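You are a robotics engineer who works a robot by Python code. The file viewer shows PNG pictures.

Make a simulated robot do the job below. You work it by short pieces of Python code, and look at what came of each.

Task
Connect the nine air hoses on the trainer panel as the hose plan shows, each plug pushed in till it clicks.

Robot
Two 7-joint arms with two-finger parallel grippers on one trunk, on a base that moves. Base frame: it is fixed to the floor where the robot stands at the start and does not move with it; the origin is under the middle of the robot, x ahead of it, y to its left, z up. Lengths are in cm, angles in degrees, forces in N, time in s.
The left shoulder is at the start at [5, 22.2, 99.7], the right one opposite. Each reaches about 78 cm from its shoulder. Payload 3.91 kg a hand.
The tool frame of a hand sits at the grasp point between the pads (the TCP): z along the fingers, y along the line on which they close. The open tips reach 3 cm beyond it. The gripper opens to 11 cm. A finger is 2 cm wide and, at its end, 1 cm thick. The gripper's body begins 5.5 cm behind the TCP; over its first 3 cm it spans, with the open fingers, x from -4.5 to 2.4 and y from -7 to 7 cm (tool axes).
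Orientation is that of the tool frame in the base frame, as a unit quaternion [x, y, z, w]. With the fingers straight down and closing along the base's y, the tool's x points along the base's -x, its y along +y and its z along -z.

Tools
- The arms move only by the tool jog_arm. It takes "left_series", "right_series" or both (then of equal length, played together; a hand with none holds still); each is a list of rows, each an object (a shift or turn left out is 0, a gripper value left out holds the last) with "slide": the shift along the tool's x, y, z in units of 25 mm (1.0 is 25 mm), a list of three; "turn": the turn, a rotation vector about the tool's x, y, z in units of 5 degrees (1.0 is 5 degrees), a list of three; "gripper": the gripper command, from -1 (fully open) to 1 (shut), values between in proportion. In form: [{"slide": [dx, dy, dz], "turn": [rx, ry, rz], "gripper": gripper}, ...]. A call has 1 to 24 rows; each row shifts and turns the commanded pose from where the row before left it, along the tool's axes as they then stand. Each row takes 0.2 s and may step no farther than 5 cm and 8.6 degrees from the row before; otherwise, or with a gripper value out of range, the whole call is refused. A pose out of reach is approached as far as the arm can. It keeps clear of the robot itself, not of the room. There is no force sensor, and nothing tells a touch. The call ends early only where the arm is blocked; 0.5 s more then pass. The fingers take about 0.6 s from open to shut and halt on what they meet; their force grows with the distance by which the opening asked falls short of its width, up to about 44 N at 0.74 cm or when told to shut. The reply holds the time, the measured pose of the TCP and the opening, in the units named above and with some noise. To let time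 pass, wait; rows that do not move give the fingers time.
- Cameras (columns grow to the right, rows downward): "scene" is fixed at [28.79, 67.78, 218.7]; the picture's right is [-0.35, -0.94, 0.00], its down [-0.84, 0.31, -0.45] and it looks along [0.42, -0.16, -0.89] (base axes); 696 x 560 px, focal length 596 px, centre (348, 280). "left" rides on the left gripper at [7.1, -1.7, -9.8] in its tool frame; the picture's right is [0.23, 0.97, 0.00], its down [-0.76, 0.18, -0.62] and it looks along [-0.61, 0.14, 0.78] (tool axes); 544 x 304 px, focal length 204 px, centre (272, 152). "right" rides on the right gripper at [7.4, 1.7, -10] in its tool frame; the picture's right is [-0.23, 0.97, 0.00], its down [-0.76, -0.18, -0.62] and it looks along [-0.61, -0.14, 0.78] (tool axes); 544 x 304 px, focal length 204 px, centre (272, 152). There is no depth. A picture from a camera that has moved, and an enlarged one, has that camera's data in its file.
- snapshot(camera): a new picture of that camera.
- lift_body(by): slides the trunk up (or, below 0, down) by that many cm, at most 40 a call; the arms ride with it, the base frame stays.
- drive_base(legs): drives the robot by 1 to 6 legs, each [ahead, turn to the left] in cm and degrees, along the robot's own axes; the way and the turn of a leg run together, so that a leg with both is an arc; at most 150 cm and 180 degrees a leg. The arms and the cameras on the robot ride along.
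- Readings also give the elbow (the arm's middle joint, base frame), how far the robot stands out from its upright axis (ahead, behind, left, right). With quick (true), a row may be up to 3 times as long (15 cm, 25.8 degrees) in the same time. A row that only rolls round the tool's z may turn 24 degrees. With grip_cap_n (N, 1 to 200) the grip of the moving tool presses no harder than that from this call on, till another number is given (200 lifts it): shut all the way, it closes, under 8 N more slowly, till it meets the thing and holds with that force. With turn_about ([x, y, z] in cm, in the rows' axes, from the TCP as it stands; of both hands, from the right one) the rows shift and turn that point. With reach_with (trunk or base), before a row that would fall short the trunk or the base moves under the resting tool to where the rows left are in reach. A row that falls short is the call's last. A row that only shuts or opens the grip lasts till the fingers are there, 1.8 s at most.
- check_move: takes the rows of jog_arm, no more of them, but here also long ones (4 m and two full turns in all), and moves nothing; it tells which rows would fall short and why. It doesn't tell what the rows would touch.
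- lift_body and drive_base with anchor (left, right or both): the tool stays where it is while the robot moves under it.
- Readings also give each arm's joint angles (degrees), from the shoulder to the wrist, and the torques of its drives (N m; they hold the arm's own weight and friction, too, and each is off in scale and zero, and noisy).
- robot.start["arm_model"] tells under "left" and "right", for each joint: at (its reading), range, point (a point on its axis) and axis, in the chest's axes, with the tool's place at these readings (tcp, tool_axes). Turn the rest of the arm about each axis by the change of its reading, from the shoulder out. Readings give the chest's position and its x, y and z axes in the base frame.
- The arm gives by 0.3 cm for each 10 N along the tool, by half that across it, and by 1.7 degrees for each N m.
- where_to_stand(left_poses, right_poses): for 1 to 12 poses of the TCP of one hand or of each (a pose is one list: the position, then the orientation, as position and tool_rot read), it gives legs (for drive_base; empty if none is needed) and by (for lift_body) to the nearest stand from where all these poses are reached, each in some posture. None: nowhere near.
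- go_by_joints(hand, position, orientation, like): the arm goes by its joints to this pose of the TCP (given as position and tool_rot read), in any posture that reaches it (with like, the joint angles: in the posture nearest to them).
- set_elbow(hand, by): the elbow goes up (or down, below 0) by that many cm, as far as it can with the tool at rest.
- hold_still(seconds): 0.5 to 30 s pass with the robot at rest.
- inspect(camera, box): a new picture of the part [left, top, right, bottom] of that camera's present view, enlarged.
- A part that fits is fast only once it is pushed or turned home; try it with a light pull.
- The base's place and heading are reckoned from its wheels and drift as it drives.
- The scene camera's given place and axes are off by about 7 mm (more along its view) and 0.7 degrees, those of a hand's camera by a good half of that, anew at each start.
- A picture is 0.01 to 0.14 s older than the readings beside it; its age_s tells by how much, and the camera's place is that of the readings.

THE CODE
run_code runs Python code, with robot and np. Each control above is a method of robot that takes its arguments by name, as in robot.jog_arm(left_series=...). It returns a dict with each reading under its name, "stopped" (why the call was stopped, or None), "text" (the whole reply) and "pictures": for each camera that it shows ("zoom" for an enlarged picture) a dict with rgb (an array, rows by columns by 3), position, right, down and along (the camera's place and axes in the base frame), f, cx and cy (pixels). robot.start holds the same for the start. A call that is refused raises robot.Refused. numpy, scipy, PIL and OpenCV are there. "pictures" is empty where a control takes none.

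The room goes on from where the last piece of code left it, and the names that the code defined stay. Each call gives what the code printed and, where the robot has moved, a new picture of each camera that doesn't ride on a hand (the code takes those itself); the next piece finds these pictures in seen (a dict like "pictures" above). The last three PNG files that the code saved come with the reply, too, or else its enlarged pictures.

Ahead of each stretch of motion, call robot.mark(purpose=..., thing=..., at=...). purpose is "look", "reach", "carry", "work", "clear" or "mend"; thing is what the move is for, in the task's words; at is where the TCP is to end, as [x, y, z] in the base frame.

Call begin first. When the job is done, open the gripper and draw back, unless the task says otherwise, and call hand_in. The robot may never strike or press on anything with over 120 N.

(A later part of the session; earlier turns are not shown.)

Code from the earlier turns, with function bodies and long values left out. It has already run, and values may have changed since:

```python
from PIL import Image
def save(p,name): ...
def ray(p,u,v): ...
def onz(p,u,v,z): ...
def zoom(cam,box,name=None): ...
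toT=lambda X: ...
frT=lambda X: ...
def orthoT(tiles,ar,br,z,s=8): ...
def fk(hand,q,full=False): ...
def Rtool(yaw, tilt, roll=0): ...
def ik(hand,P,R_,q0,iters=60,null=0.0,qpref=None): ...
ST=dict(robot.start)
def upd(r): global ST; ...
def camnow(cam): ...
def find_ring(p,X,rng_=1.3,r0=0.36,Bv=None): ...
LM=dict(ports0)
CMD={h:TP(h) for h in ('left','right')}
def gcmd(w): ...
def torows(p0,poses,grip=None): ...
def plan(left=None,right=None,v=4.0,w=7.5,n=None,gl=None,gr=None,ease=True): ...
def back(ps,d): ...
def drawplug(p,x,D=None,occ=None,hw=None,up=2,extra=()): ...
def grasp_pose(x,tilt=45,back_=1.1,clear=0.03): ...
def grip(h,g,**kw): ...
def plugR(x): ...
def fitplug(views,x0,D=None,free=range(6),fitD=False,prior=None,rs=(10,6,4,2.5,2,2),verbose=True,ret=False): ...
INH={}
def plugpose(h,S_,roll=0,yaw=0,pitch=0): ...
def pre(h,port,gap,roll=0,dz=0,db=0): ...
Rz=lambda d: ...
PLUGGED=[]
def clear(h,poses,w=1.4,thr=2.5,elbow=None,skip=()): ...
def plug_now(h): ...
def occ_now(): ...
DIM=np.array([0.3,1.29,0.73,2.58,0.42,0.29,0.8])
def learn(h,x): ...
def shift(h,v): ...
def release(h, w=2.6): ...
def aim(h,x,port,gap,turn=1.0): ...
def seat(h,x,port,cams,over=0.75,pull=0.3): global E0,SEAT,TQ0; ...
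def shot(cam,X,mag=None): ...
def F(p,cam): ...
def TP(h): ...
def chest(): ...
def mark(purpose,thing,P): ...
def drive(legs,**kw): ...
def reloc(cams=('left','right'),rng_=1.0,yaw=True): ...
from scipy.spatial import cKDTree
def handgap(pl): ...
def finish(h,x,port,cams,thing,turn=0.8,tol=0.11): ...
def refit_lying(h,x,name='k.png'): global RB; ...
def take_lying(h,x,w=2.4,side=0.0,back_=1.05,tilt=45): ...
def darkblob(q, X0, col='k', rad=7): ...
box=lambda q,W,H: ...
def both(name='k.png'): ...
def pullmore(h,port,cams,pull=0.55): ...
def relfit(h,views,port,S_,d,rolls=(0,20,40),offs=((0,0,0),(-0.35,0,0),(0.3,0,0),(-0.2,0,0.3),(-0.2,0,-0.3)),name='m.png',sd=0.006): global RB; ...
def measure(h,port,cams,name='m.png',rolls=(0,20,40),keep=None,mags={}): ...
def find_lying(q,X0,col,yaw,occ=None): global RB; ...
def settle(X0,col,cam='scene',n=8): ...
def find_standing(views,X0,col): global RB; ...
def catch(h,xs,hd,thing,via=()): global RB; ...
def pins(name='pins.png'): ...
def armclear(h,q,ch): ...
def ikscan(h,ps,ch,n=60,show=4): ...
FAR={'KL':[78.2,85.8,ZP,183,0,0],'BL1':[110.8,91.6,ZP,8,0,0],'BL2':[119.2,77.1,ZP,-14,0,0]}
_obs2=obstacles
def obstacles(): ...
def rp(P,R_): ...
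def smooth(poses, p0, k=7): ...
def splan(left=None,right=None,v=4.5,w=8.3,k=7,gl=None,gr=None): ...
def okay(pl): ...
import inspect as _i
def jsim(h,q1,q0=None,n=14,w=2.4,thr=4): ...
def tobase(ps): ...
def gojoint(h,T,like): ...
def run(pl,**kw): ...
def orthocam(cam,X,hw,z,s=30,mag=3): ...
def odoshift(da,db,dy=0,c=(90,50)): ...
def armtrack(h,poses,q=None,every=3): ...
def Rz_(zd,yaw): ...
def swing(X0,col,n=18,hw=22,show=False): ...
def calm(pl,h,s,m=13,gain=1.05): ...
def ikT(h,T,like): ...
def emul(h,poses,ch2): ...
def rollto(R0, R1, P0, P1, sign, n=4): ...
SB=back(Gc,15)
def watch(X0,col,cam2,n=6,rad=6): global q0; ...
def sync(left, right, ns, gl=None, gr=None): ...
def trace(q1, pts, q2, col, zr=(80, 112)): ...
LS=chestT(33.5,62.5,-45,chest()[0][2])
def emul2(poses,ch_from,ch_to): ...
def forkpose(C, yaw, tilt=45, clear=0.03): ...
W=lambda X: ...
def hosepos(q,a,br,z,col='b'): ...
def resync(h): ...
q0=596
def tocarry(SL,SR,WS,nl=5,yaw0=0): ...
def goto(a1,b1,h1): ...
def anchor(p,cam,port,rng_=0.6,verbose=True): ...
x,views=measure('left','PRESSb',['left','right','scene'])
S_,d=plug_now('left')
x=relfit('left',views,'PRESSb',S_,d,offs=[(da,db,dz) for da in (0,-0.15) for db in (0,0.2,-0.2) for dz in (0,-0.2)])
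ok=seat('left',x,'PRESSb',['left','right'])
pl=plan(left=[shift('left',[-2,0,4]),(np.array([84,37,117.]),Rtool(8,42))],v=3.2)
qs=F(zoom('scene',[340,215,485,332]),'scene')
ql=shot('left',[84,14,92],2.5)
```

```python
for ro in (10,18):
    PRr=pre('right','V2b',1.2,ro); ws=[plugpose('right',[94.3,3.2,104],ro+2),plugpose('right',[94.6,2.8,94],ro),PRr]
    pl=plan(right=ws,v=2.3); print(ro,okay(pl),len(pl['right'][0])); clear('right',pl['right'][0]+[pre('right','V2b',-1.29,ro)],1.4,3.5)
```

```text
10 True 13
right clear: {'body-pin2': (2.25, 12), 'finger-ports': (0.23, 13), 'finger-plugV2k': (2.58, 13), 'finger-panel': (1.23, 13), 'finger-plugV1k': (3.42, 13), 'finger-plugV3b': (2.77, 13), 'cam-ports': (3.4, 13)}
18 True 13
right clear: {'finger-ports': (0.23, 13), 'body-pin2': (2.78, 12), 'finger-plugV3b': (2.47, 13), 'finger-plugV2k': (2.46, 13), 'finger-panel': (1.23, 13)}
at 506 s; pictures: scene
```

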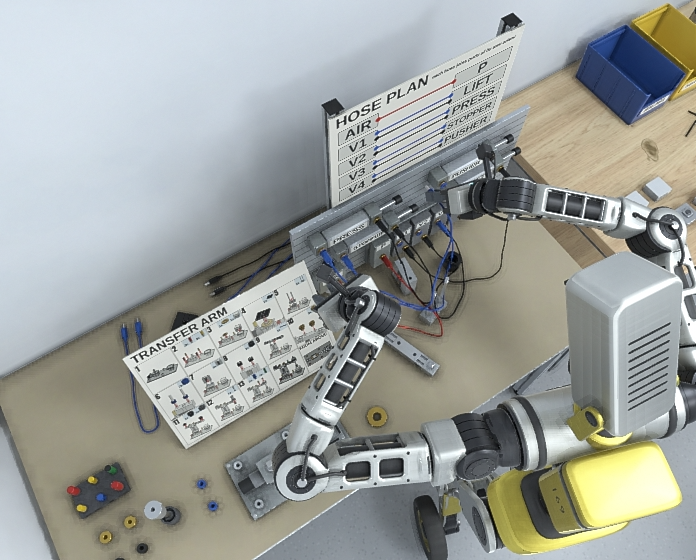

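```python
def measure2(h,port,cams):
    x,views=measure(h,port,cams,rolls=(0,30)); S_,d=plug_now(h)
    return relfit(h,views,port,S_,d,offs=[x[:3]-S_]+[(da,db,dz) for da in (0,-0.15) for db in (0,0.2,-0.2) for dz in (0,-0.2,0.2)]),views
mark('carry','blue air hose',PRr[0]); r=run(pl)
x,views=measure2('right','V2b',['right','left','scene']); zoom('scene',[340,215,485,332],'a.png')
```

```text
right err [ 0.07  0.21 -0.15] [-0.08 -0.05 -0.07] open 1.18 q [  81.    9.  -97.   79. -135.   44.   78.] elb [ 57. -24. 110.]
  right ring 70 0.383 shift [ 0.02 -0.11 -0.03]
  left ring 4 0.426 shift [ 0.15  0.25 -0.17]
  dropped left
  scene ring 35 0.389 shift [ 0.01 -0.    0.  ]
best [ 94.73   2.99  90.41  -0.53  -1.29 -10.11] d [ 1.   -0.01 -0.02] scores [np.float64(35.7), np.float64(34.8)]
tip-port [-1.28  0.24  0.25] in tool [ 1.13 -0.17  3.22] [0.69 0.01 0.72]
best [ 94.73   2.98  90.41  -0.49  -1.22 -10.08] d [ 1.   -0.01 -0.02] scores [np.float64(35.7), np.float64(35.7), np.float64(33.7)]
tip-port [-1.28  0.24  0.25] in tool [ 1.13 -0.17  3.22] [0.69 0.01 0.72]
at 509 s; pictures: scene, m.png, a.png
```

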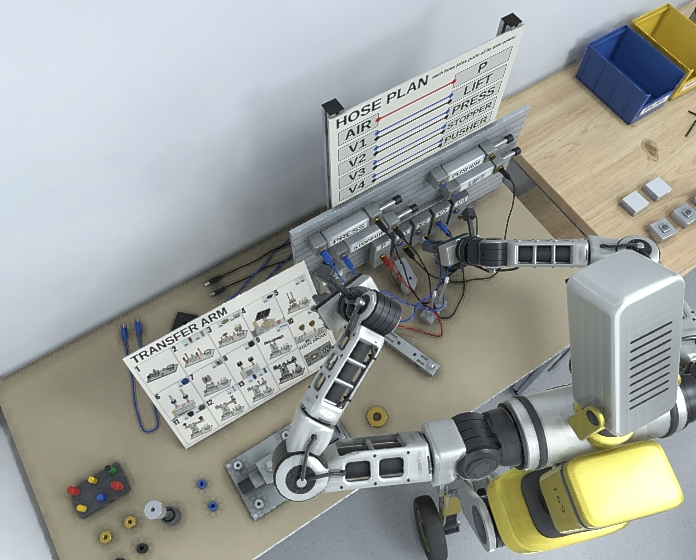

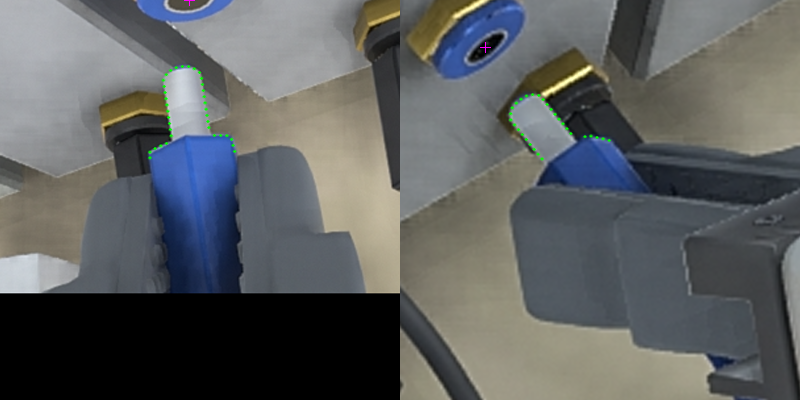

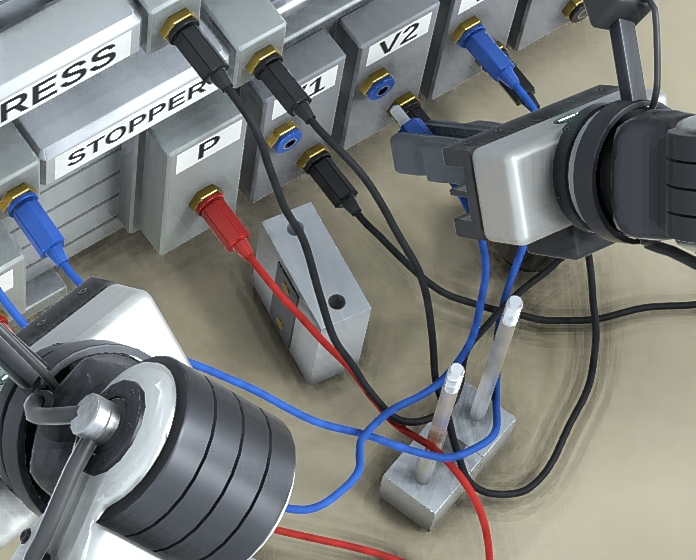

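```python
def finish2(h,x,port,cams,thing,turn=0.8,tol=0.2):
    t1=aim(h,x,port,0.35,turn); mark('work',thing,t1[0]+[1.64,0,0]); learn(h,x)
    run(plan(**{h:[t1]},n=3))
    x,views=measure2(h,port,cams); e=x[:3]+plugR(x)[:,0]*DIM[1]-LM[port]
    import shutil; shutil.copy('m.png','m0.png')
    if np.hypot(e[1],e[2])>tol or not -0.6<e[0]<-0.15: print('look first'); return x,False
    ok=seat(h,x,port,cams[:2]); print('latched',ok); return x,ok
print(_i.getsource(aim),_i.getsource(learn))
x,ok=finish2('right',x,'V2b',['right','scene','left'],'blue hose into V2')
```

```text
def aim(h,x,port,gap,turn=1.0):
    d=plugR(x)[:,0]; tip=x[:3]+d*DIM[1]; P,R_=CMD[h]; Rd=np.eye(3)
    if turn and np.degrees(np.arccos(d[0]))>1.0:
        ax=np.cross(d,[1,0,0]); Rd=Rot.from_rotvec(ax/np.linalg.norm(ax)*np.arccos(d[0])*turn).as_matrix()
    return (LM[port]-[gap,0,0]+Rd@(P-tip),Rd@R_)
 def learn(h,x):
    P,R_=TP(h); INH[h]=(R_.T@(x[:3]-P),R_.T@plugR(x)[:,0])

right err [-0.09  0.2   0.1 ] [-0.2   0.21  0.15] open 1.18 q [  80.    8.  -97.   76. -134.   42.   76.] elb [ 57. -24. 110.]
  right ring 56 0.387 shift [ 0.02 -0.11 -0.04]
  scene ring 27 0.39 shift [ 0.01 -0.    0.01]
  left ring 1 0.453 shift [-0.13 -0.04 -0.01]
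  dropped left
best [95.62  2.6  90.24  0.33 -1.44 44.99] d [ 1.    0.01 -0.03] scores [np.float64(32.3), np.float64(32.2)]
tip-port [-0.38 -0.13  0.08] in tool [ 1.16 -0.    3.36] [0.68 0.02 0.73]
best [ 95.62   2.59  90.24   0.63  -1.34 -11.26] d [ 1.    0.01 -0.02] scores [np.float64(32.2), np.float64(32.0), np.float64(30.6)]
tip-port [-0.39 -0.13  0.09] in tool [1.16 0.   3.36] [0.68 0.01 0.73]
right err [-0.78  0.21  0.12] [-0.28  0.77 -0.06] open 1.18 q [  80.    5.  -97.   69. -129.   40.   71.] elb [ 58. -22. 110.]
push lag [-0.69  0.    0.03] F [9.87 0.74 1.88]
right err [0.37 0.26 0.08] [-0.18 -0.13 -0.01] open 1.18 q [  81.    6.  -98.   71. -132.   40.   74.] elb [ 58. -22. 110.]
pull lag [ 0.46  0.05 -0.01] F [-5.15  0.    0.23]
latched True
at 512 s; pictures: scene, m0.png, m.png
```

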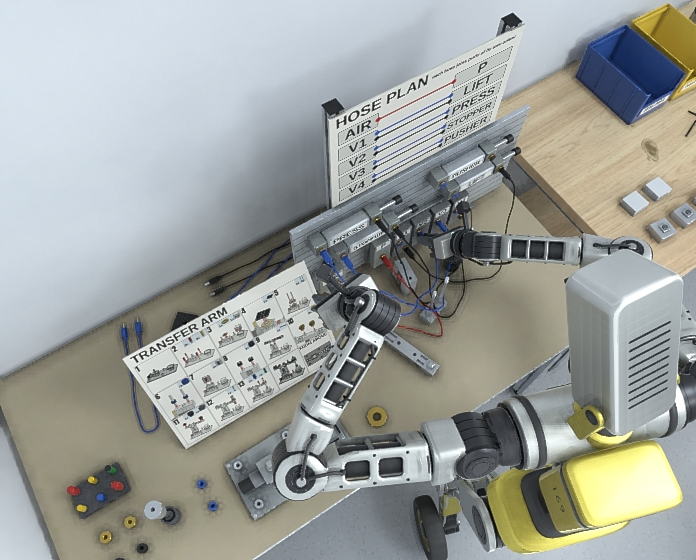

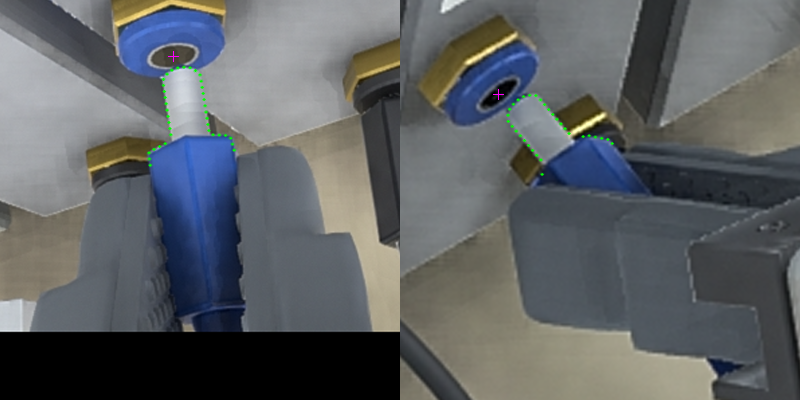

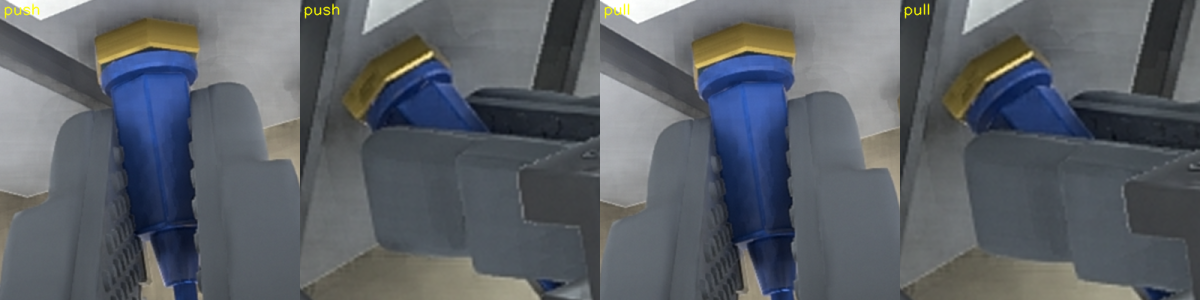

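```python
PLUGGED.append('V2b'); RB=np.eye(3)
SBt=(SB[0]+[0,-2,13],Rz(-8)@SB[1]); RT=emul2([SBt],LS,chest())[0]; print(RT[0])
mark('clear','blue hose in V2',RT[0]); release('right',2.3)
w1=shift('right',[-1.5,0,4]); w2=shift('right',[-3,-1.5,10]); w3=shift('right',[-6,-4,15])
ws=[w1,w2,w3]+rollto(w3[1],RT[1],w3[0],RT[0],-1,n=5)
pl=plan(right=ws,v=3.5,w=8.4,gr=[gcmd(2.3)]*6+[gcmd(3.2)]*40); ok=okay(pl); print(len(pl['right'][0]),ok); clear('right',pl['right'][0],2.3,3.5)
if ok: r=run(pl); pins()
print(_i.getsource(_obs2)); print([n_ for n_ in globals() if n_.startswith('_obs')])
```

```text
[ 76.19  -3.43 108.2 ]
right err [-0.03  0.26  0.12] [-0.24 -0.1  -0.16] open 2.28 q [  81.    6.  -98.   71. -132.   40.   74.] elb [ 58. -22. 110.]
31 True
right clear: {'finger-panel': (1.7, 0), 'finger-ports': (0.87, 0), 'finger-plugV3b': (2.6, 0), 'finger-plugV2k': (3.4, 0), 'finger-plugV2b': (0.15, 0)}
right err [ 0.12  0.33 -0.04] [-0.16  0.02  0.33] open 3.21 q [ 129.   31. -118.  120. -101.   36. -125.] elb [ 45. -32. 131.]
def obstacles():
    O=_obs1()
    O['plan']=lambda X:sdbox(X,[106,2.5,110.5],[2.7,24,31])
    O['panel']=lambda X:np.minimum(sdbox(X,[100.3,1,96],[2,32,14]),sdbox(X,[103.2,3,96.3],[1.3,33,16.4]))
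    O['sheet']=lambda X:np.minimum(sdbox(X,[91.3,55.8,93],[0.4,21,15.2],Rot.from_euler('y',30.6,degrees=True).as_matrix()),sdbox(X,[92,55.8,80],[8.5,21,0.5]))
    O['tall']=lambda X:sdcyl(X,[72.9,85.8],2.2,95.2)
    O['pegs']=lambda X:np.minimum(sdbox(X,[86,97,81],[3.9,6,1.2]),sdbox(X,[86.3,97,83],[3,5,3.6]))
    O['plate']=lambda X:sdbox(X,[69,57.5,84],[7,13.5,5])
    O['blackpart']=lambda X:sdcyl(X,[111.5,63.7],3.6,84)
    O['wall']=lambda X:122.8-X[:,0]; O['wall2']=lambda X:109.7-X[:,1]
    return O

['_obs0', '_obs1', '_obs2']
at 520 s; pictures: scene, pins.png
```

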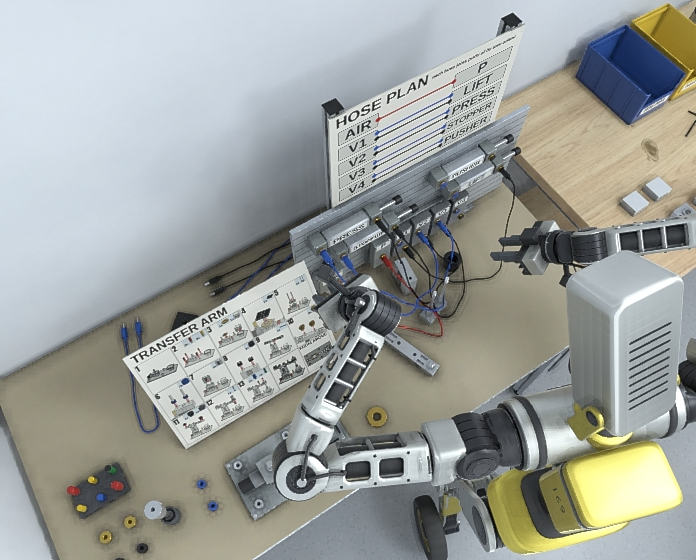

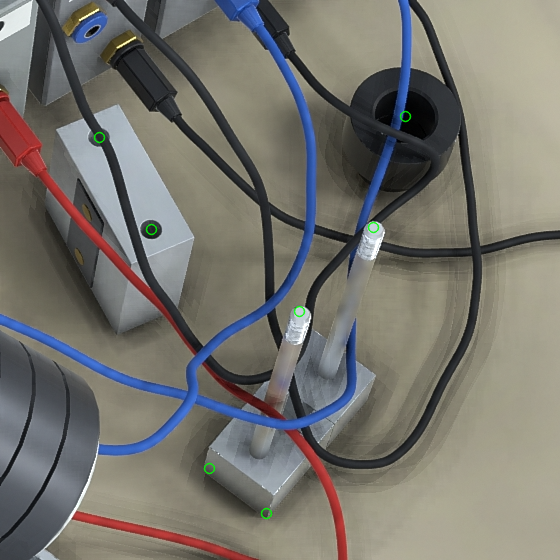

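```python
xb=np.array(FAR['BL2'],float); mark('reach','blue air hose',grasp_pose(xb)[0])
r=drive(goto(35,62,-45)); print(r['stopped'],TP('left')[0],TP('right')[0]); reloc(cams=('right',),rng_=1.6); reloc(cams=('right',)); both()
tc=F(zoom('scene',[90,300,206,393]),'scene'); xb=find_lying(tc,[118,77.5],'b',-14); Image.fromarray(drawplug(tc,xb,None,None)).save('m.png')
```

```text
base [35.4  63.03] -45.4 out [47.8, 29.3, 58.1, 43.1]
None [ 90.58  64.3  116.87] [ 66.17  31.29 108.29]
reloc [('r', 'V4b'), ('r', 'V4k'), ('r', 'PUSHb'), ('r', 'LIFTb')] [-0.13  0.37] 1.0 [-0.    0.   -0.   -0.    0.   -0.15] rms 0.41
reloc [('r', 'V4b'), ('r', 'V4k'), ('r', 'PUSHb'), ('r', 'LIFTb')] [-0.05  0.02] 0.1 [-0.   -0.   -0.   -0.    0.   -0.14] rms 0.32
best [118.99  77.17  80.6  -16.99  -0.02   7.35] d [ 0.96 -0.29 -0.  ] scores [np.float64(29.6), np.float64(10.9), np.float64(9.9)]
at 529 s; pictures: scene, k.png, m.png
```

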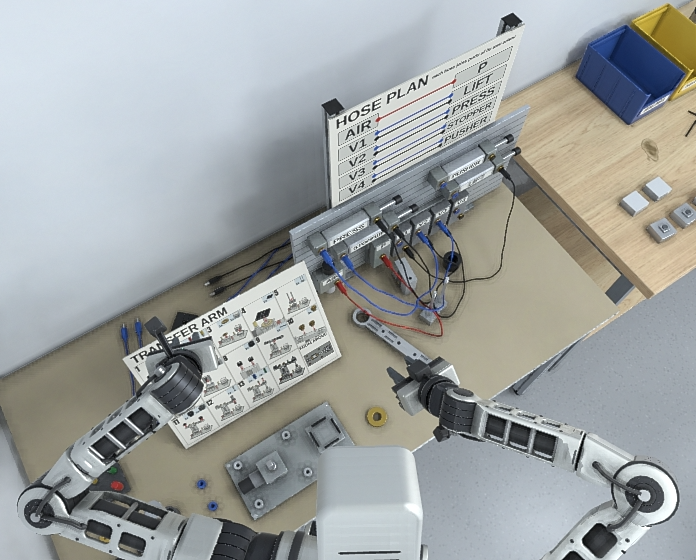

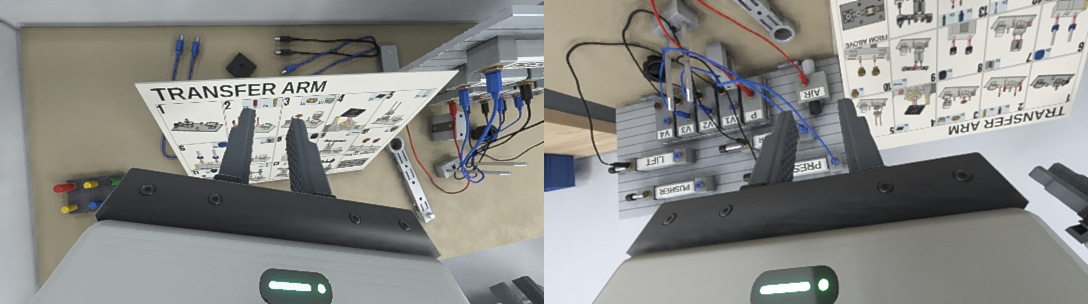

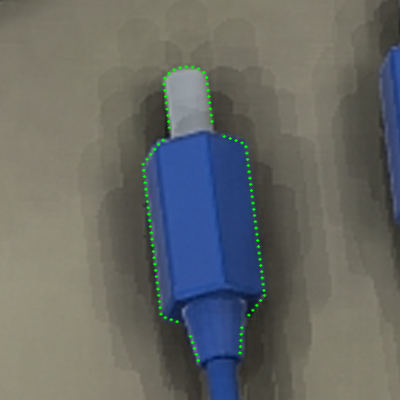

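```python
q=shot('left',xb[:3],5); x1=find_lying(q,xb[:2]-[1.2,-0.3],'b',-16); print(x1-xb)
qa=F(zoom('left',[265,22,356,73],'a.png'),'left'); qb=F(zoom('left',[320,25,411,76],'b.png'),'left'); qc=F(zoom('left',[255,10,415,100]),'left')
BEH=orthoT([qc,qa,qb],(104,124),(20,60),80.3,24); Image.fromarray(BEH).save('c.png')
```

```text
best [118.31  77.35  80.6  -16.37  -0.02   4.19] d [ 0.96 -0.28 -0.  ] scores [np.float64(30.2), np.float64(11.7), np.float64(9.9)]
[-0.68  0.18 -0.    0.62  0.   -3.17]
at 529 s; pictures: a.png, b.png, c.png
```

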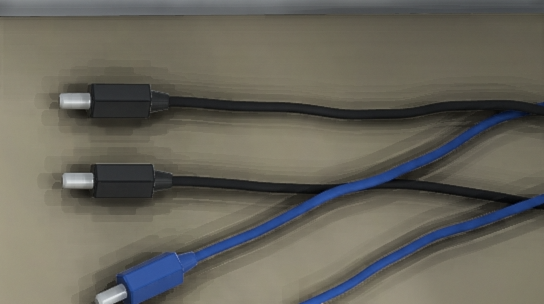

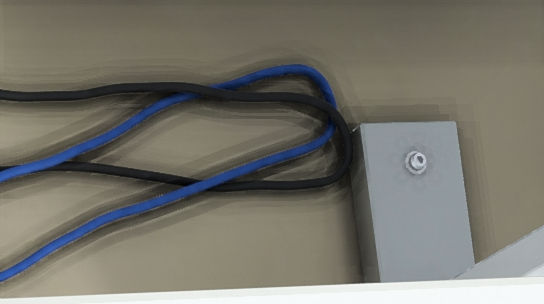

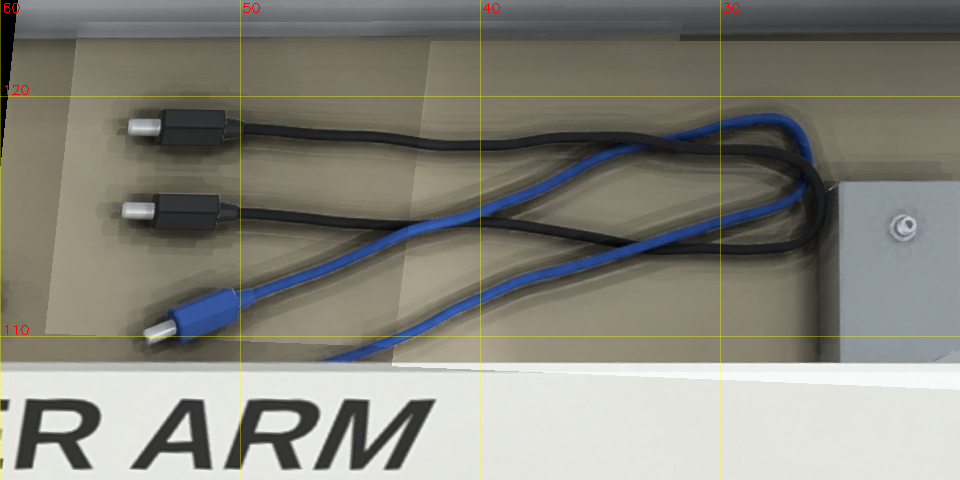

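```python
odoshift(0,0,-0.5,c=(97,-5)); RB=np.eye(3)
for yw in (-17,-22,-28):
    xg=xb*[1,1,1,1,0,0]; xg[3]=yw; G=grasp_pose(xg,45,1.05); print(yw,G[0]); clear('left',[back(G,6),back(G,3),G],2.4,4); o=ikscan('left',G,chest(),n=30,show=2)
```

```text
-17 [115.88  78.12  82.88]
left clear: {'wrist-sheet': (2.41, 0), 'finger-table': (0.04, 2), 'finger-wall': (3.42, 2)}
   [  12.   65.  -13.   60. -118.   34.    9.] m 46 (3.1, 'sheet', array([ 76.,  91., 103.]))
   [ 53.  78. -84.  60. -98.  17.  21.] m 58 (3.0, 'sheet', array([ 79.,  91., 110.]))
-22 [115.97  78.39  82.88]
left clear: {'finger-table': (0.04, 2), 'finger-wall': (3.23, 2)}
   [ 18.  71. -28.  57. -99.  28.  -3.] m 55 (4.3, 'sheet', array([ 77.,  91., 105.]))
   [  14.   68.  -18.   57. -104.   31.   -4.] m 55 (4.3, 'sheet', array([ 77.,  91., 104.]))
-28 [116.12  78.7   82.88]
left clear: {'finger-table': (0.04, 2), 'finger-wall': (3.01, 2)}
   [ 22.  71. -33.  52. -81.  28. -23.] m 50 (5.5, 'sheet', array([ 78.,  91., 106.]))
   [ 55.  77. -88.  52. -48.  18. -35.] m 50 (5.3, 'sheet', array([ 79.,  90., 110.]))
at 529 s; pictures: none, as the robot has not moved
```

```python
YW=-23; xg[3]=YW; G=grasp_pose(xg,45,1.05)
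pl=plan(left=[(np.array([97,80,116.]),Rtool(-18,45)),(np.array([106,85,103.]),Rtool(-22,45)),(np.array([110.5,82,91.]),G[1]),back(G,6)],v=3.6,gl=gcmd(2.4)); ok=okay(pl); print(len(pl['left'][0]),ok); clear('left',pl['left'][0],2.4,5); armtrack('left',pl['left'][0])
if ok:
    r=run(pl); x1=refit_lying('left',xb); print(x1-xb); save(camnow('left'),'l.png'); print(armclear('left',np.array(ST['left_joint angles']),chest()))
```

```text
16 True
left clear: {'finger-sheet': (3.89, 6), 'body-sheet': (4.06, 11), 'wrist-sheet': (4.56, 15), 'finger-table': (4.28, 15)}
   0 [ -10.   91.   47.  128.   75. -100. -121.] 0.0 (9.6, 'wall2', array([ 76.,  95., 117.]))
   3 [   8.   68.   47.  121.   60. -113. -152.] 0.0 (6.3, 'tall', array([ 76.,  93., 105.]))
   6 [  -2.   59.   58.  111.   55. -104. -172.] 0.0 (2.8, 'tall', array([ 73.,  93., 101.]))
   9 [ -52.   65.   74.   98.   73.  -65. -172.] 0.73 (4.0, 'wall2', array([ 68., 100., 108.]))
   12 [ -56.   72.   55.   87.   75.  -43. -172.] 0.49 (5.0, 'wall2', array([ 70.,  99., 110.]))
   15 [ -24.   78.   10.   75.   77.  -29. -172.] 0.01 (4.7, 'sheet', array([ 74.,  96., 109.]))
left err [0.22 0.29 0.34] [-0.21  0.04  0.05] open 2.44 q [ -52.   88.   25.   75.   89.  -19. -170.] elb [ 80.  93. 113.]
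best [119.39  77.22  80.6  -17.4   -0.04  -4.59] d [ 0.95 -0.3  -0.  ] scores [np.float64(28.9)]
[  0.4    0.05   0.    -0.41  -0.02 -11.94]
(4.9, 'sheet', array([ 76.,  96., 113.]))
at 533 s; pictures: scene, k.png, l.png
```

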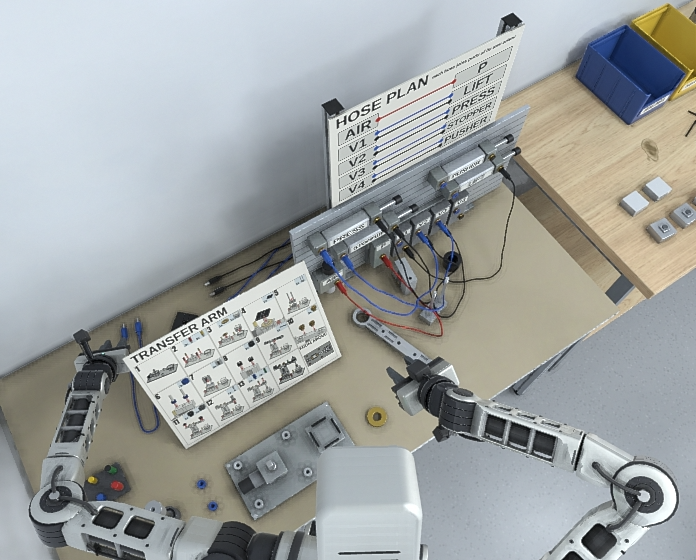

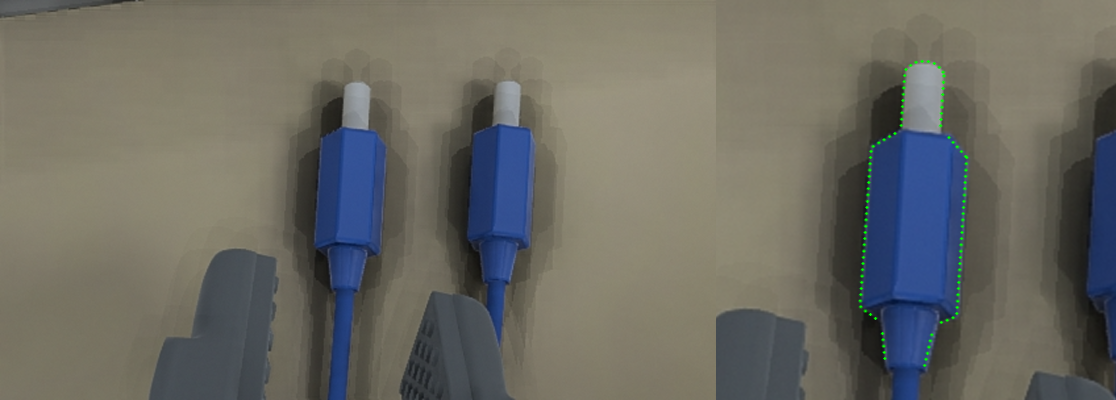

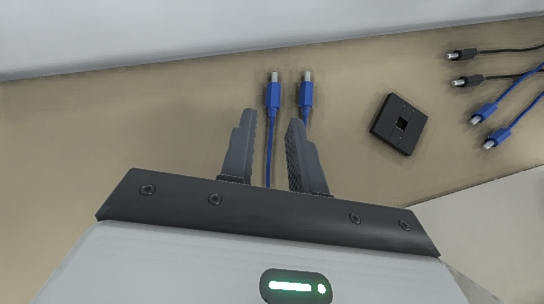

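```python
occ=occ_now(); q=shot('left',x1[:3]-plugR(x1)[:,0],5)
for z0 in (-0.4,0,0.4):
    o,d=q['position'],frT(x1[:3])-q['position']; X=toT(o+d*(1+z0/d[2])); xf=fitplug([(q,occ)],np.r_[X,x1[3:]],prior=lambda x:[x[4]/0.3],rs=(5,3,2,2),verbose=False,ret=True); print(xf[0],xf[2])
P,R_=fk('left',np.array(ST['left_joint angles'])); ch=chest(); print(ch[1]@P+ch[0],TP('left')[0],CMD['left'][0])
```

```text
[119.29  77.29  80.9  -17.16  -0.09  -4.22] 28.641981746722948
[119.27  77.31  80.96 -17.1   -0.07  -3.74] 28.81289201939085
[119.27  77.31  80.95 -17.1   -0.08  -3.89] 28.84443616196089
[112.09  80.37  87.27] [112.3   80.4   87.46] [112.09  80.1   87.12]
at 533 s; pictures: 1587_zoom.png
```

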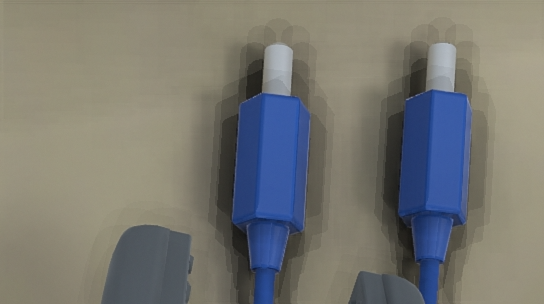

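```python
xg=np.array([119.05,77.05,80.6,-21,0,0]); G=grasp_pose(xg,45,1.1,0.04)
pl=plan(left=[back(G,2),G],v=2.0); ok=okay(pl)
if ok:
    r=run(pl); q=shot('left',xg[:3]-[1,0,0],3.5); save(q,'l.png'); xf=fitplug([(q,occ_now())],xg+np.r_[TP('left')[0]-CMD['left'][0],4,0,0],prior=lambda x:[x[4]/0.3],rs=(10,6,4,3,2,2),verbose=False,ret=True); P,R_=TP('left'); print(xf[0],xf[2],R_.T@(xf[0][:3]-P))
```

```text
left err [-0.07 -0.12  0.32] [0.22 0.01 0.34] open 2.44 q [  47.   78.  -74.   59.   92.  -18. -174.] elb [ 83.  89. 109.]
[118.82  77.17  81.82 -15.21  -0.    22.23] 5.691627937193778 [ 1.2  -0.15  3.16]
at 535 s; pictures: scene, l.png
```

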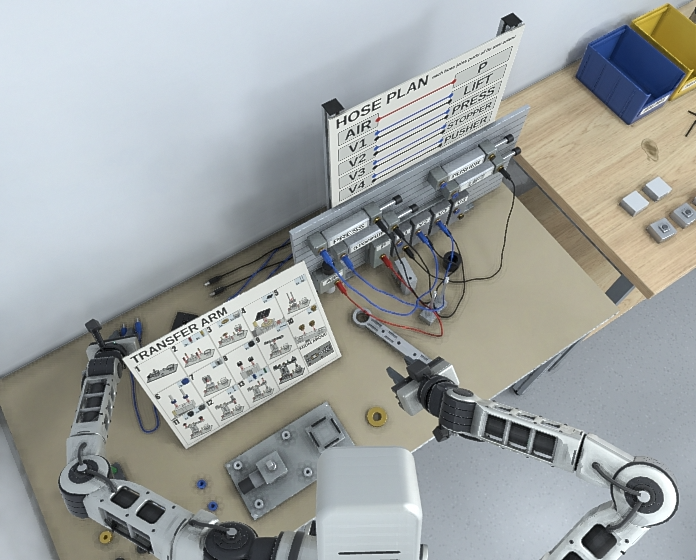

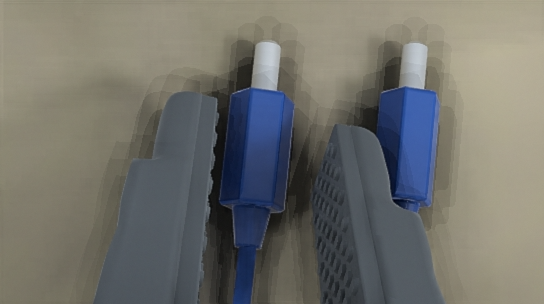

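```python
occ=occ_now(); x2=find_lying(q,xg[:2]-[1.2,-0.3],'b',-17,occ)
for z0 in (0,0.4):
    o,d=q['position'],frT(x2[:3])-q['position']; X=toT(o+d*(1+z0/d[2])); xf=fitplug([(q,occ)],np.r_[X,x2[3:]],prior=lambda x:[x[4]/0.3],rs=(5,3,2,2),verbose=False,ret=True); print(xf[0],xf[2],R_.T@(xf[0][:3]-P))
Image.fromarray(drawplug(q,xf[0],None,occ)).save('k.png')
```

```text
best [119.33  77.05  80.6  -17.36  -0.05  -7.17] d [ 0.95 -0.3  -0.  ] scores [np.float64(25.3), np.float64(7.7), np.float64(7.7)]
[119.26  77.12  81.01 -17.03  -0.07  -4.78] 30.97509074543051 [ 0.93 -0.25  4.03]
[119.26  77.12  81.01 -17.01  -0.04  -4.64] 31.429497580278532 [ 0.93 -0.25  4.04]
at 535 s; pictures: k.png
```

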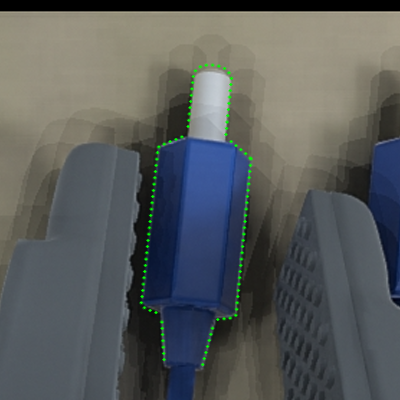

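```python
grip('left',1.0); INH['left']=(np.array([0.93,0,4.03]),np.array([.7071,0,.7071]))
G=CMD['left']
ws=[(G[0]+[-1,1.5,5],G[1]),(np.array([111,85,100.]),Rtool(-8,50)),(np.array([110,86,118.]),Rtool(2,60)),(np.array([112,84,131.]),Rtool(5,68)),(np.array([112,85,141.]),Rtool(8,76))]
pa=plan(left=ws[:3],v=4.0,ease=False); c0=CMD['left']; CMD['left']=ws[2]; pb=plan(left=ws[3:],v=2.3,ease=False); CMD['left']=c0
ps=smooth(pa['left'][0]+pb['left'][0],c0,2); pl={'left':(ps,torows(c0,ps,None))}; ok=okay(pl); print(len(ps),ok); clear('left',ps,1.4,4); armtrack('left',ps)
zoom('scene',[90,300,264,440],'a.png')
```

```text
left opening 1.33
22 True
left clear: {'finger-table': (1.79, 0), 'finger-wall': (3.78, 0)}
   0 [  40.   80.  -64.   62.   90.  -20. -172.] 0.77 (4.2, 'sheet', array([ 78.,  92., 110.]))
   3 [  31.  100.  -56.   82.   75.  -23. -145.] 0.0 (4.9, 'sheet', array([ 74.,  97., 118.]))
   6 [  33.  114.  -52.   93.   69.  -29. -129.] 0.0 (6.4, 'wall2', array([ 70.,  98., 124.]))
   9 [  41.  117.  -42.   95.   69.  -44. -130.] 0.0 (5.4, 'wall2', array([ 68.,  99., 125.]))
   12 [  43.  110.  -27.   90.   64.  -58. -135.] 0.0 (5.9, 'wall2', array([ 71.,  99., 122.]))
   15 [  25.  103.    4.   83.   58.  -67. -141.] 0.0 (8.2, 'wall2', array([ 74.,  96., 122.]))
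   18 [  13.  113.   12.   76.   63.  -62. -140.] 0.0 (9.6, 'wall2', array([ 73.,  95., 127.]))
   21 [   8.  119.   17.   68.   65.  -60. -142.] 0.0 (11.2, 'wall2', array([ 72.,  93., 130.]))
at 536 s; pictures: scene, a.png
```

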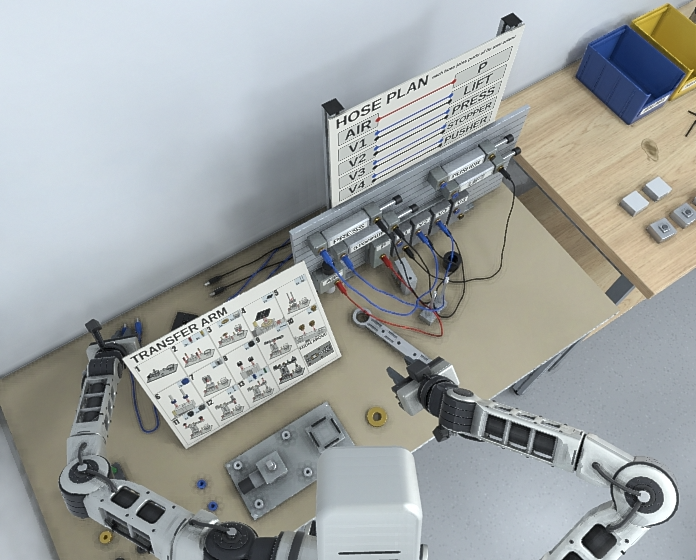

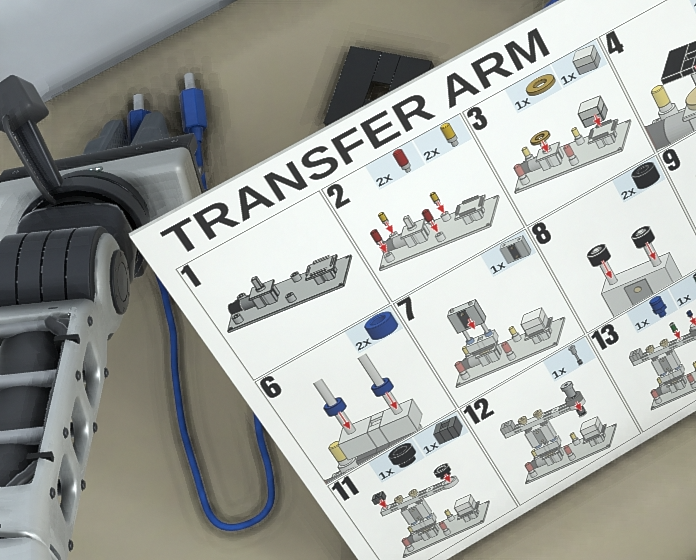

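```python
ws=[(G[0]+[-1,1.5,5],G[1]),(np.array([111,85,100.]),Rtool(-8,50)),(np.array([111,85,118.]),Rtool(0,58)),(np.array([114,81,130.]),Rtool(0,66)),(np.array([114,81,141.]),Rtool(2,74))]
pa=plan(left=ws[:3],v=4.0,ease=False); c0=CMD['left']; CMD['left']=ws[2]; pb=plan(left=ws[3:],v=2.1,ease=False); CMD['left']=c0
ps=smooth(pa['left'][0]+pb['left'][0],c0,2); pl={'left':(ps,torows(c0,ps,None))}; ok=okay(pl); print(len(ps),ok); clear('left',ps,1.4,4)
if ok and len(ps)<=24:
    mark('carry','blue air hose',[77,33.5,140]); r=run(pl); s=swing([112,80,88],'b',hw=16); print(s['err'],s['c'],abs(s['z']),s['n']); zoom('scene',[0,250,260,460],'a.png')
```

```text
23 True
left clear: {'finger-table': (1.79, 0), 'finger-wall': (3.78, 0)}
left err [-0.07 -0.16  0.05] [0.02 0.01 0.17] open 1.33 q [ 106.   60.  -28.   62.   19.  -82. -172.] elb [ 85.  80. 121.]
0.44374509534946155 [112.28  80.44] [9.63 5.58] 17
at 543 s; pictures: scene, a.png
```

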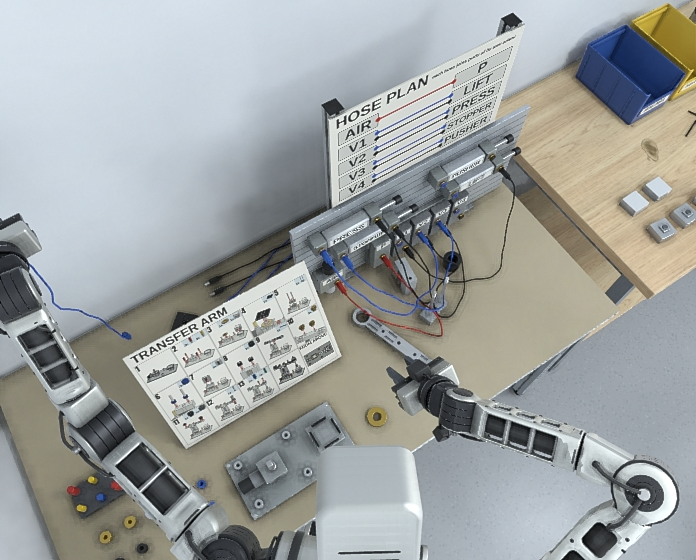

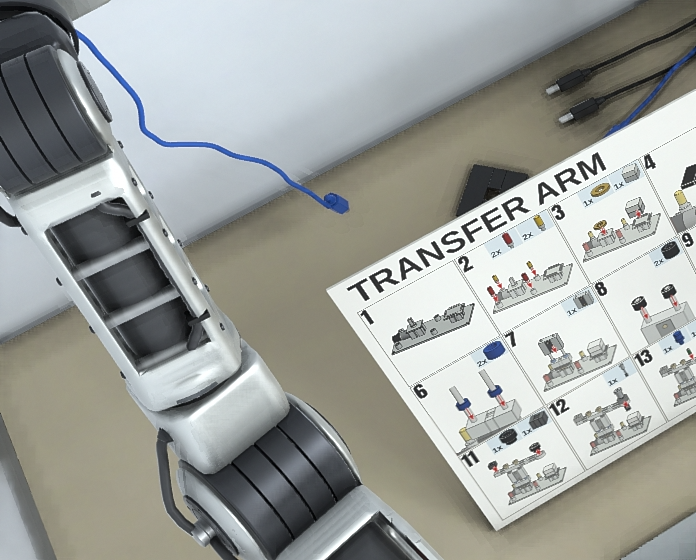

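```python
upd(robot.hold_still(seconds=25)); s=swing([112,80,88],'b',hw=16); print(s['err'],s['c'],abs(s['z']),s['n'])
p1=splan(left=[(np.array([108,89,148.]),Rtool(18,82)),(np.array([90,88,152.]),Rtool(12,88))],v=3.4,w=7); c0=CMD['left']; CMD['left']=p1['left'][0][-1]
p2=splan(left=[(np.array([82,75,152.5]),Rtool(-15,90)),(np.array([79.5,46,150]),Rtool(-48,86)),(np.array([77.5,33.5,142]),Rtool(-60,80))],v=4.4,w=7); CMD['left']=c0
print(len(p1['left'][0]),len(p2['left'][0]),okay(p1),okay({'left':(p1['left'][0]+p2['left'][0],None)})); armtrack('left',p1['left'][0]+p2['left'][0],every=4); save(camnow('scene'),'s.png')
```

```text
0.13581065395131348 [111.69  80.5 ] [3.13 3.  ] 18
16 20 True True
   0 [ 106.   61.  -29.   62.   20.  -82. -172.] 0.0 (17.6, 'sheet', array([ 82.,  83., 121.]))
   4 [ 109.   62.  -29.   67.   12.  -86. -172.] 0.0 (18.5, 'sheet', array([ 82.,  84., 122.]))
   8 [ 118.   66.  -34.   80.   11.  -96. -172.] 0.0 (18.1, 'wall2', array([ 81.,  86., 123.]))
   12 [ 132.   68.  -42.   93.   17. -109. -172.] 0.01 (16.1, 'wall2', array([ 79.,  88., 124.]))
   16 [ 136.   67.  -44.   96.   20. -113. -172.] 0.0 (15.9, 'wall2', array([ 79.,  89., 125.]))
   20 [ 145.   66.  -54.  101.   38. -115. -160.] 0.42 (15.6, 'wall2', array([ 78.,  89., 127.]))
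   24 [ 134.   53.  -46.  106.   51. -114. -145.] 0.0 (21.5, 'tall', array([ 79.,  83., 129.]))
   28 [ 123.   41.  -49.  103.   54.  -99. -135.] 0.0 (22.0, 'tall', array([ 81.,  75., 129.]))
   32 [ 116.   33.  -56.   98.   54.  -84. -132.] 0.0 (22.1, 'tall', array([ 81.,  69., 127.]))
   35 [ 114.   31.  -58.   97.   54.  -80. -131.] 0.0 (22.1, 'tall', array([ 81.,  68., 127.]))
at 574 s; pictures: scene, s.png
```

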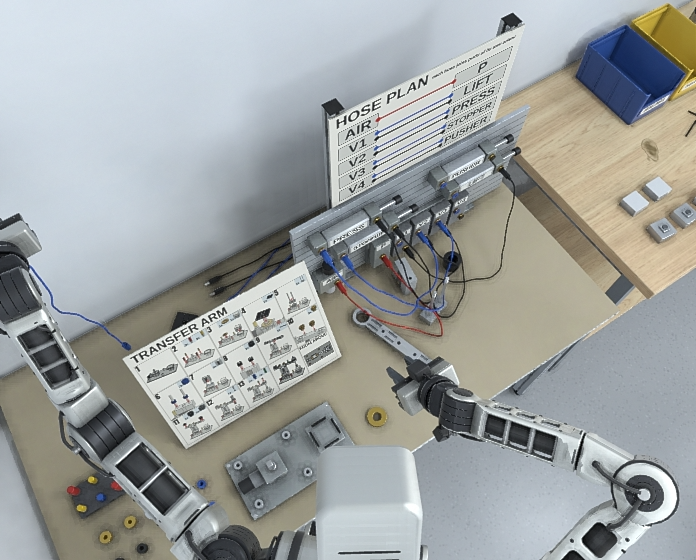

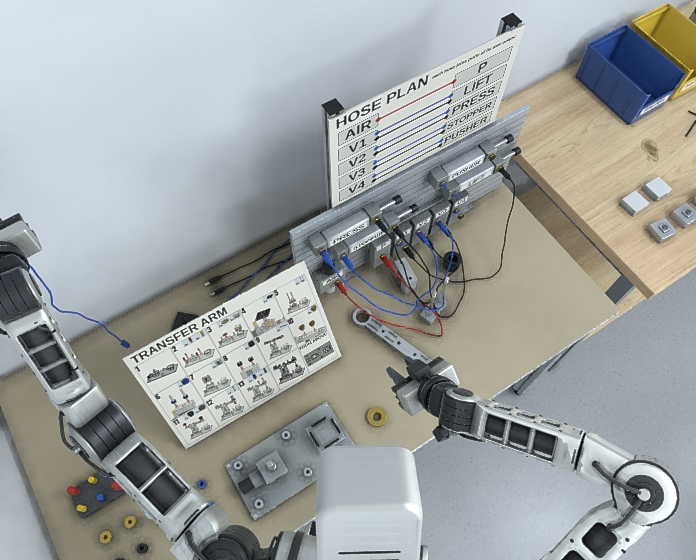

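```python
def hoseclear(h,poses,drop=56,q=None,every=3):
    q=np.array(ST[h+'_joint angles']) if q is None else q; ch=chest(); O=obstacles(); W=lambda X:X@ch[1].T+ch[0]
    for i,(P,R_) in enumerate(poses):
        q,e=ik(h,ch[1].T@(P-ch[0]),ch[1].T@R_,q,null=0.1); pts=W(fk(h,q,True)[2]); s_,d_=INH[h]; top=P+R_@(s_-d_*6); H=np.linspace(top-[0,0,8],[top[0],top[1],P[2]-drop],25)
        arm=np.vstack([np.linspace(pts[5],pts[3],14),np.linspace(pts[3],pts[1],10)]); da=cKDTree(arm).query(H)[0].min()-6
        dd={k:float(O[k](H).min()) for k in ('sheet','tall','plate','panel','plan','pegs','blackpart','wall')}; k=min(dd,key=dd.get)
        if i%every==0 or i==len(poses)-1: print('  ',i,np.round(P),np.round(q),round(e,2),'arm',round(da,1),k,round(dd[k],1))
p1=splan(left=[(np.array([109,88,149.]),Rtool(16,82)),(np.array([99,87,155.]),Rtool(14,90))],v=3.0,w=7); c0=CMD['left']; CMD['left']=p1['left'][0][-1]
p2=splan(left=[(np.array([91,78,156]),Rtool(-5,92)),(np.array([85,50,152]),Rtool(-40,88)),(np.array([77.5,33.5,143]),Rtool(-58,80))],v=4.2,w=7); CMD['left']=c0
print(len(p1['left'][0]),len(p2['left'][0]),okay(p1),okay({'left':(p1['left'][0]+p2['left'][0],None)})); hoseclear('left',p1['left'][0]+p2['left'][0],every=2)
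```

```text
14 21 True True
   0 [114.  81. 141.] [ 106.   61.  -30.   62.   20.  -82. -172.] 0.0 arm 16.7 wall 10.1
   2 [113.  82. 143.] [ 108.   61.  -30.   63.   17.  -83. -172.] 0.0 arm 16.5 wall 10.9
   4 [111.  84. 145.] [ 112.   61.  -32.   64.   13.  -84. -172.] 0.0 arm 16.0 wall 12.5
   6 [108.  86. 149.] [ 118.   61.  -35.   67.   10.  -86. -172.] 0.0 arm 15.2 sheet 12.2
   8 [104.  87. 152.] [ 124.   62.  -40.   71.   10.  -89. -172.] 0.0 arm 14.3 sheet 11.2
   10 [101.  87. 154.] [ 129.   62.  -44.   74.   11.  -92. -172.] 0.01 arm 13.5 sheet 10.5
   12 [ 99.  87. 155.] [ 132.   62.  -46.   76.   12.  -93. -172.] 0.01 arm 13.0 sheet 10.2
   14 [ 99.  87. 155.] [ 132.   62.  -46.   77.   13.  -94. -172.] 0.0 arm 12.7 sheet 9.7
   16 [ 97.  84. 155.] [ 131.   61.  -43.   81.   16.  -98. -172.] 0.0 arm 10.8 sheet 7.6
   18 [ 94.  80. 155.] [ 128.   57.  -37.   87.   19. -103. -171.] 0.0 arm 8.0 sheet 3.3
   20 [ 91.  74. 155.] [ 126.   53.  -35.   92.   26. -108. -166.] 0.0 arm 6.7 sheet 3.2
   22 [ 88.  66. 154.] [ 125.   49.  -37.   95.   34. -108. -158.] 0.0 arm 9.0 sheet 4.9
   24 [ 87.  58. 153.] [ 123.   45.  -41.   96.   41. -104. -150.] 0.0 arm 11.6 sheet 5.8
   26 [ 84.  51. 151.] [ 121.   41.  -45.   97.   46.  -98. -143.] 0.0 arm 13.3 sheet 6.7
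   28 [ 82.  44. 148.] [ 118.   36.  -50.   97.   50.  -92. -138.] 0.0 arm 14.9 plate 6.5
   30 [ 80.  38. 146.] [ 117.   33.  -54.   96.   52.  -87. -134.] 0.0 arm 15.9 plate 6.2
   32 [ 78.  35. 144.] [ 116.   30.  -57.   95.   53.  -84. -132.] 0.0 arm 16.5 sheet 8.6
   34 [ 78.  34. 143.] [ 116.   29.  -58.   95.   53.  -82. -131.] 0.0 arm 16.7 sheet 8.8
at 576 s; pictures: scene
```

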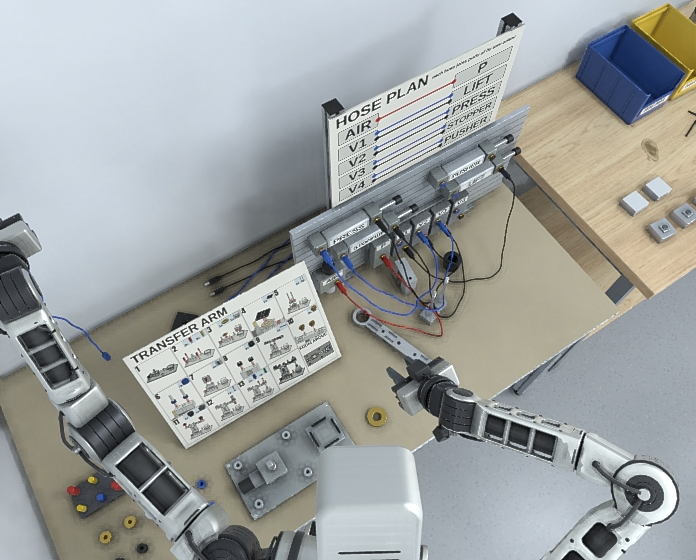

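```python
p1=splan(left=[(np.array([109,88,150.]),Rtool(16,83)),(np.array([98.5,87,157.5]),Rtool(14,92))],v=3.2,w=7); ok=okay(p1)
if ok:
    r=run(p1)
    p2=splan(left=[(np.array([90.5,79,158.5]),Rtool(-5,94)),(np.array([84.5,50,153]),Rtool(-40,88)),(np.array([77.5,33.5,143]),Rtool(-58,80))],v=4.2,w=7); n=len(p2['left'][0])
    pl={**p2,**plan(right=[(SB[0],Rz(-8)@SB[1])],n=n)}; ok=okay(pl); hoseclear('left',p2['left'][0],every=3)
    if ok and not r['bad']:
        r=run(pl); o=watch([77,34.5,89],'b','right',n=10,rad=9)
```

```text
left err [-0.08  0.06 -0.  ] [-0.17  0.09  0.36] open 1.33 q [ 138.   58.  -51.   71.   12.  -91. -173.] elb [ 82.  83. 128.]
   0 [ 98.  87. 158.] [ 139.   59.  -52.   72.   13.  -91. -172.] 0.01 arm 13.0 sheet 9.8
   3 [ 95.  83. 158.] [ 137.   57.  -46.   79.   19.  -98. -172.] 0.0 arm 10.0 sheet 5.9
   6 [ 90.  74. 157.] [ 131.   50.  -37.   88.   26. -106. -167.] 0.0 arm 6.7 sheet 4.7
   9 [ 87.  62. 155.] [ 126.   45.  -40.   92.   37. -105. -155.] 0.0 arm 10.4 sheet 6.6
   12 [ 84.  51. 152.] [ 122.   39.  -45.   94.   46.  -98. -144.] 0.0 arm 13.2 sheet 7.6
   15 [ 81.  41. 147.] [ 118.   33.  -52.   95.   51.  -89. -136.] 0.0 arm 15.5 plate 5.6
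   18 [ 78.  35. 144.] [ 116.   30.  -57.   95.   53.  -83. -132.] 0.0 arm 16.5 plate 8.6
   20 [ 78.  34. 143.] [ 116.   29.  -58.   94.   53.  -82. -132.] 0.0 arm 16.7 sheet 8.8
left err [ 0.14  0.12 -0.08] [ 0.02 -0.13  0.13] open 1.33 q [ 112.   27.  -53.   95.   50.  -85. -134.] elb [ 83.  64. 126.]
right err [ 0.08  0.05 -0.08] [-0.08 -0.2   0.11] open 3.21 q [ 106.   32. -121.  126. -142.   42. -101.] elb [ 31.  16. 121.]
[[76.31 76.09 76.26 76.34]
 [34.44 34.21 34.18 34.26]
 [88.18 88.68 88.65 88.91]] [76.25 34.27 88.61]
at 588 s; pictures: scene, k.png
```

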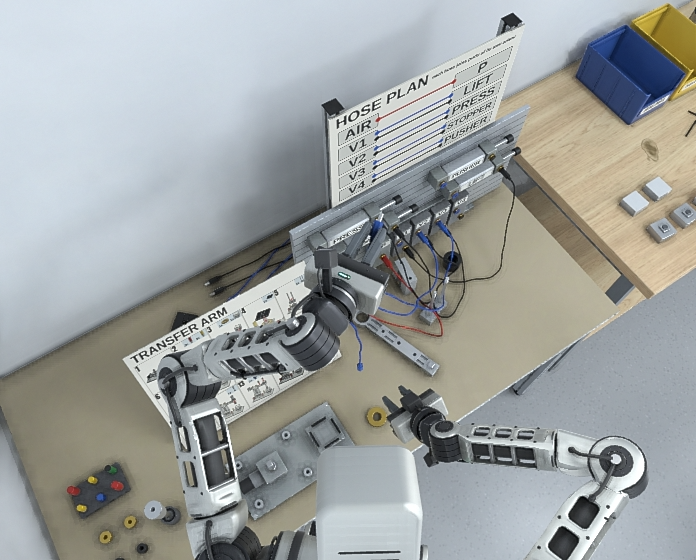

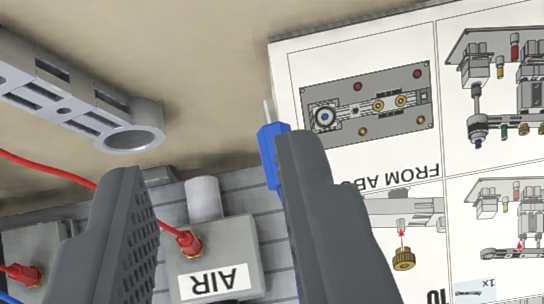

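```python
def track(X0,col,n=16,rad=7):
    global q0
    X0=np.array(X0,float); qs=shot('scene',X0); q0=596; bs=box(qs,696,560); raw=[zoom('scene',bs) for i in range(n)]; out=[]
    for p in raw:
        q=F(p,'scene'); u=darkblob(q,X0,col,rad)
        if u is not None: out.append(toT(onz(q,*u,X0[2]))[:2])
    out=np.array(out); print(np.round(out.T,1)); save(q,'k.png'); return out
o=track([76.3,34.3,88.7],'b')
```

```text
[[76.5 76.5 76.5 76.5 76.5 76.5 76.5 76.5 76.5 76.5 76.5 76.5 76.5 76.5 76.5 76.5]
 [34.4 34.4 34.4 34.4 34.4 34.4 34.4 34.4 34.4 34.4 34.4 34.4 34.4 34.4 34.4 34.4]]
at 588 s; pictures: k.png
```

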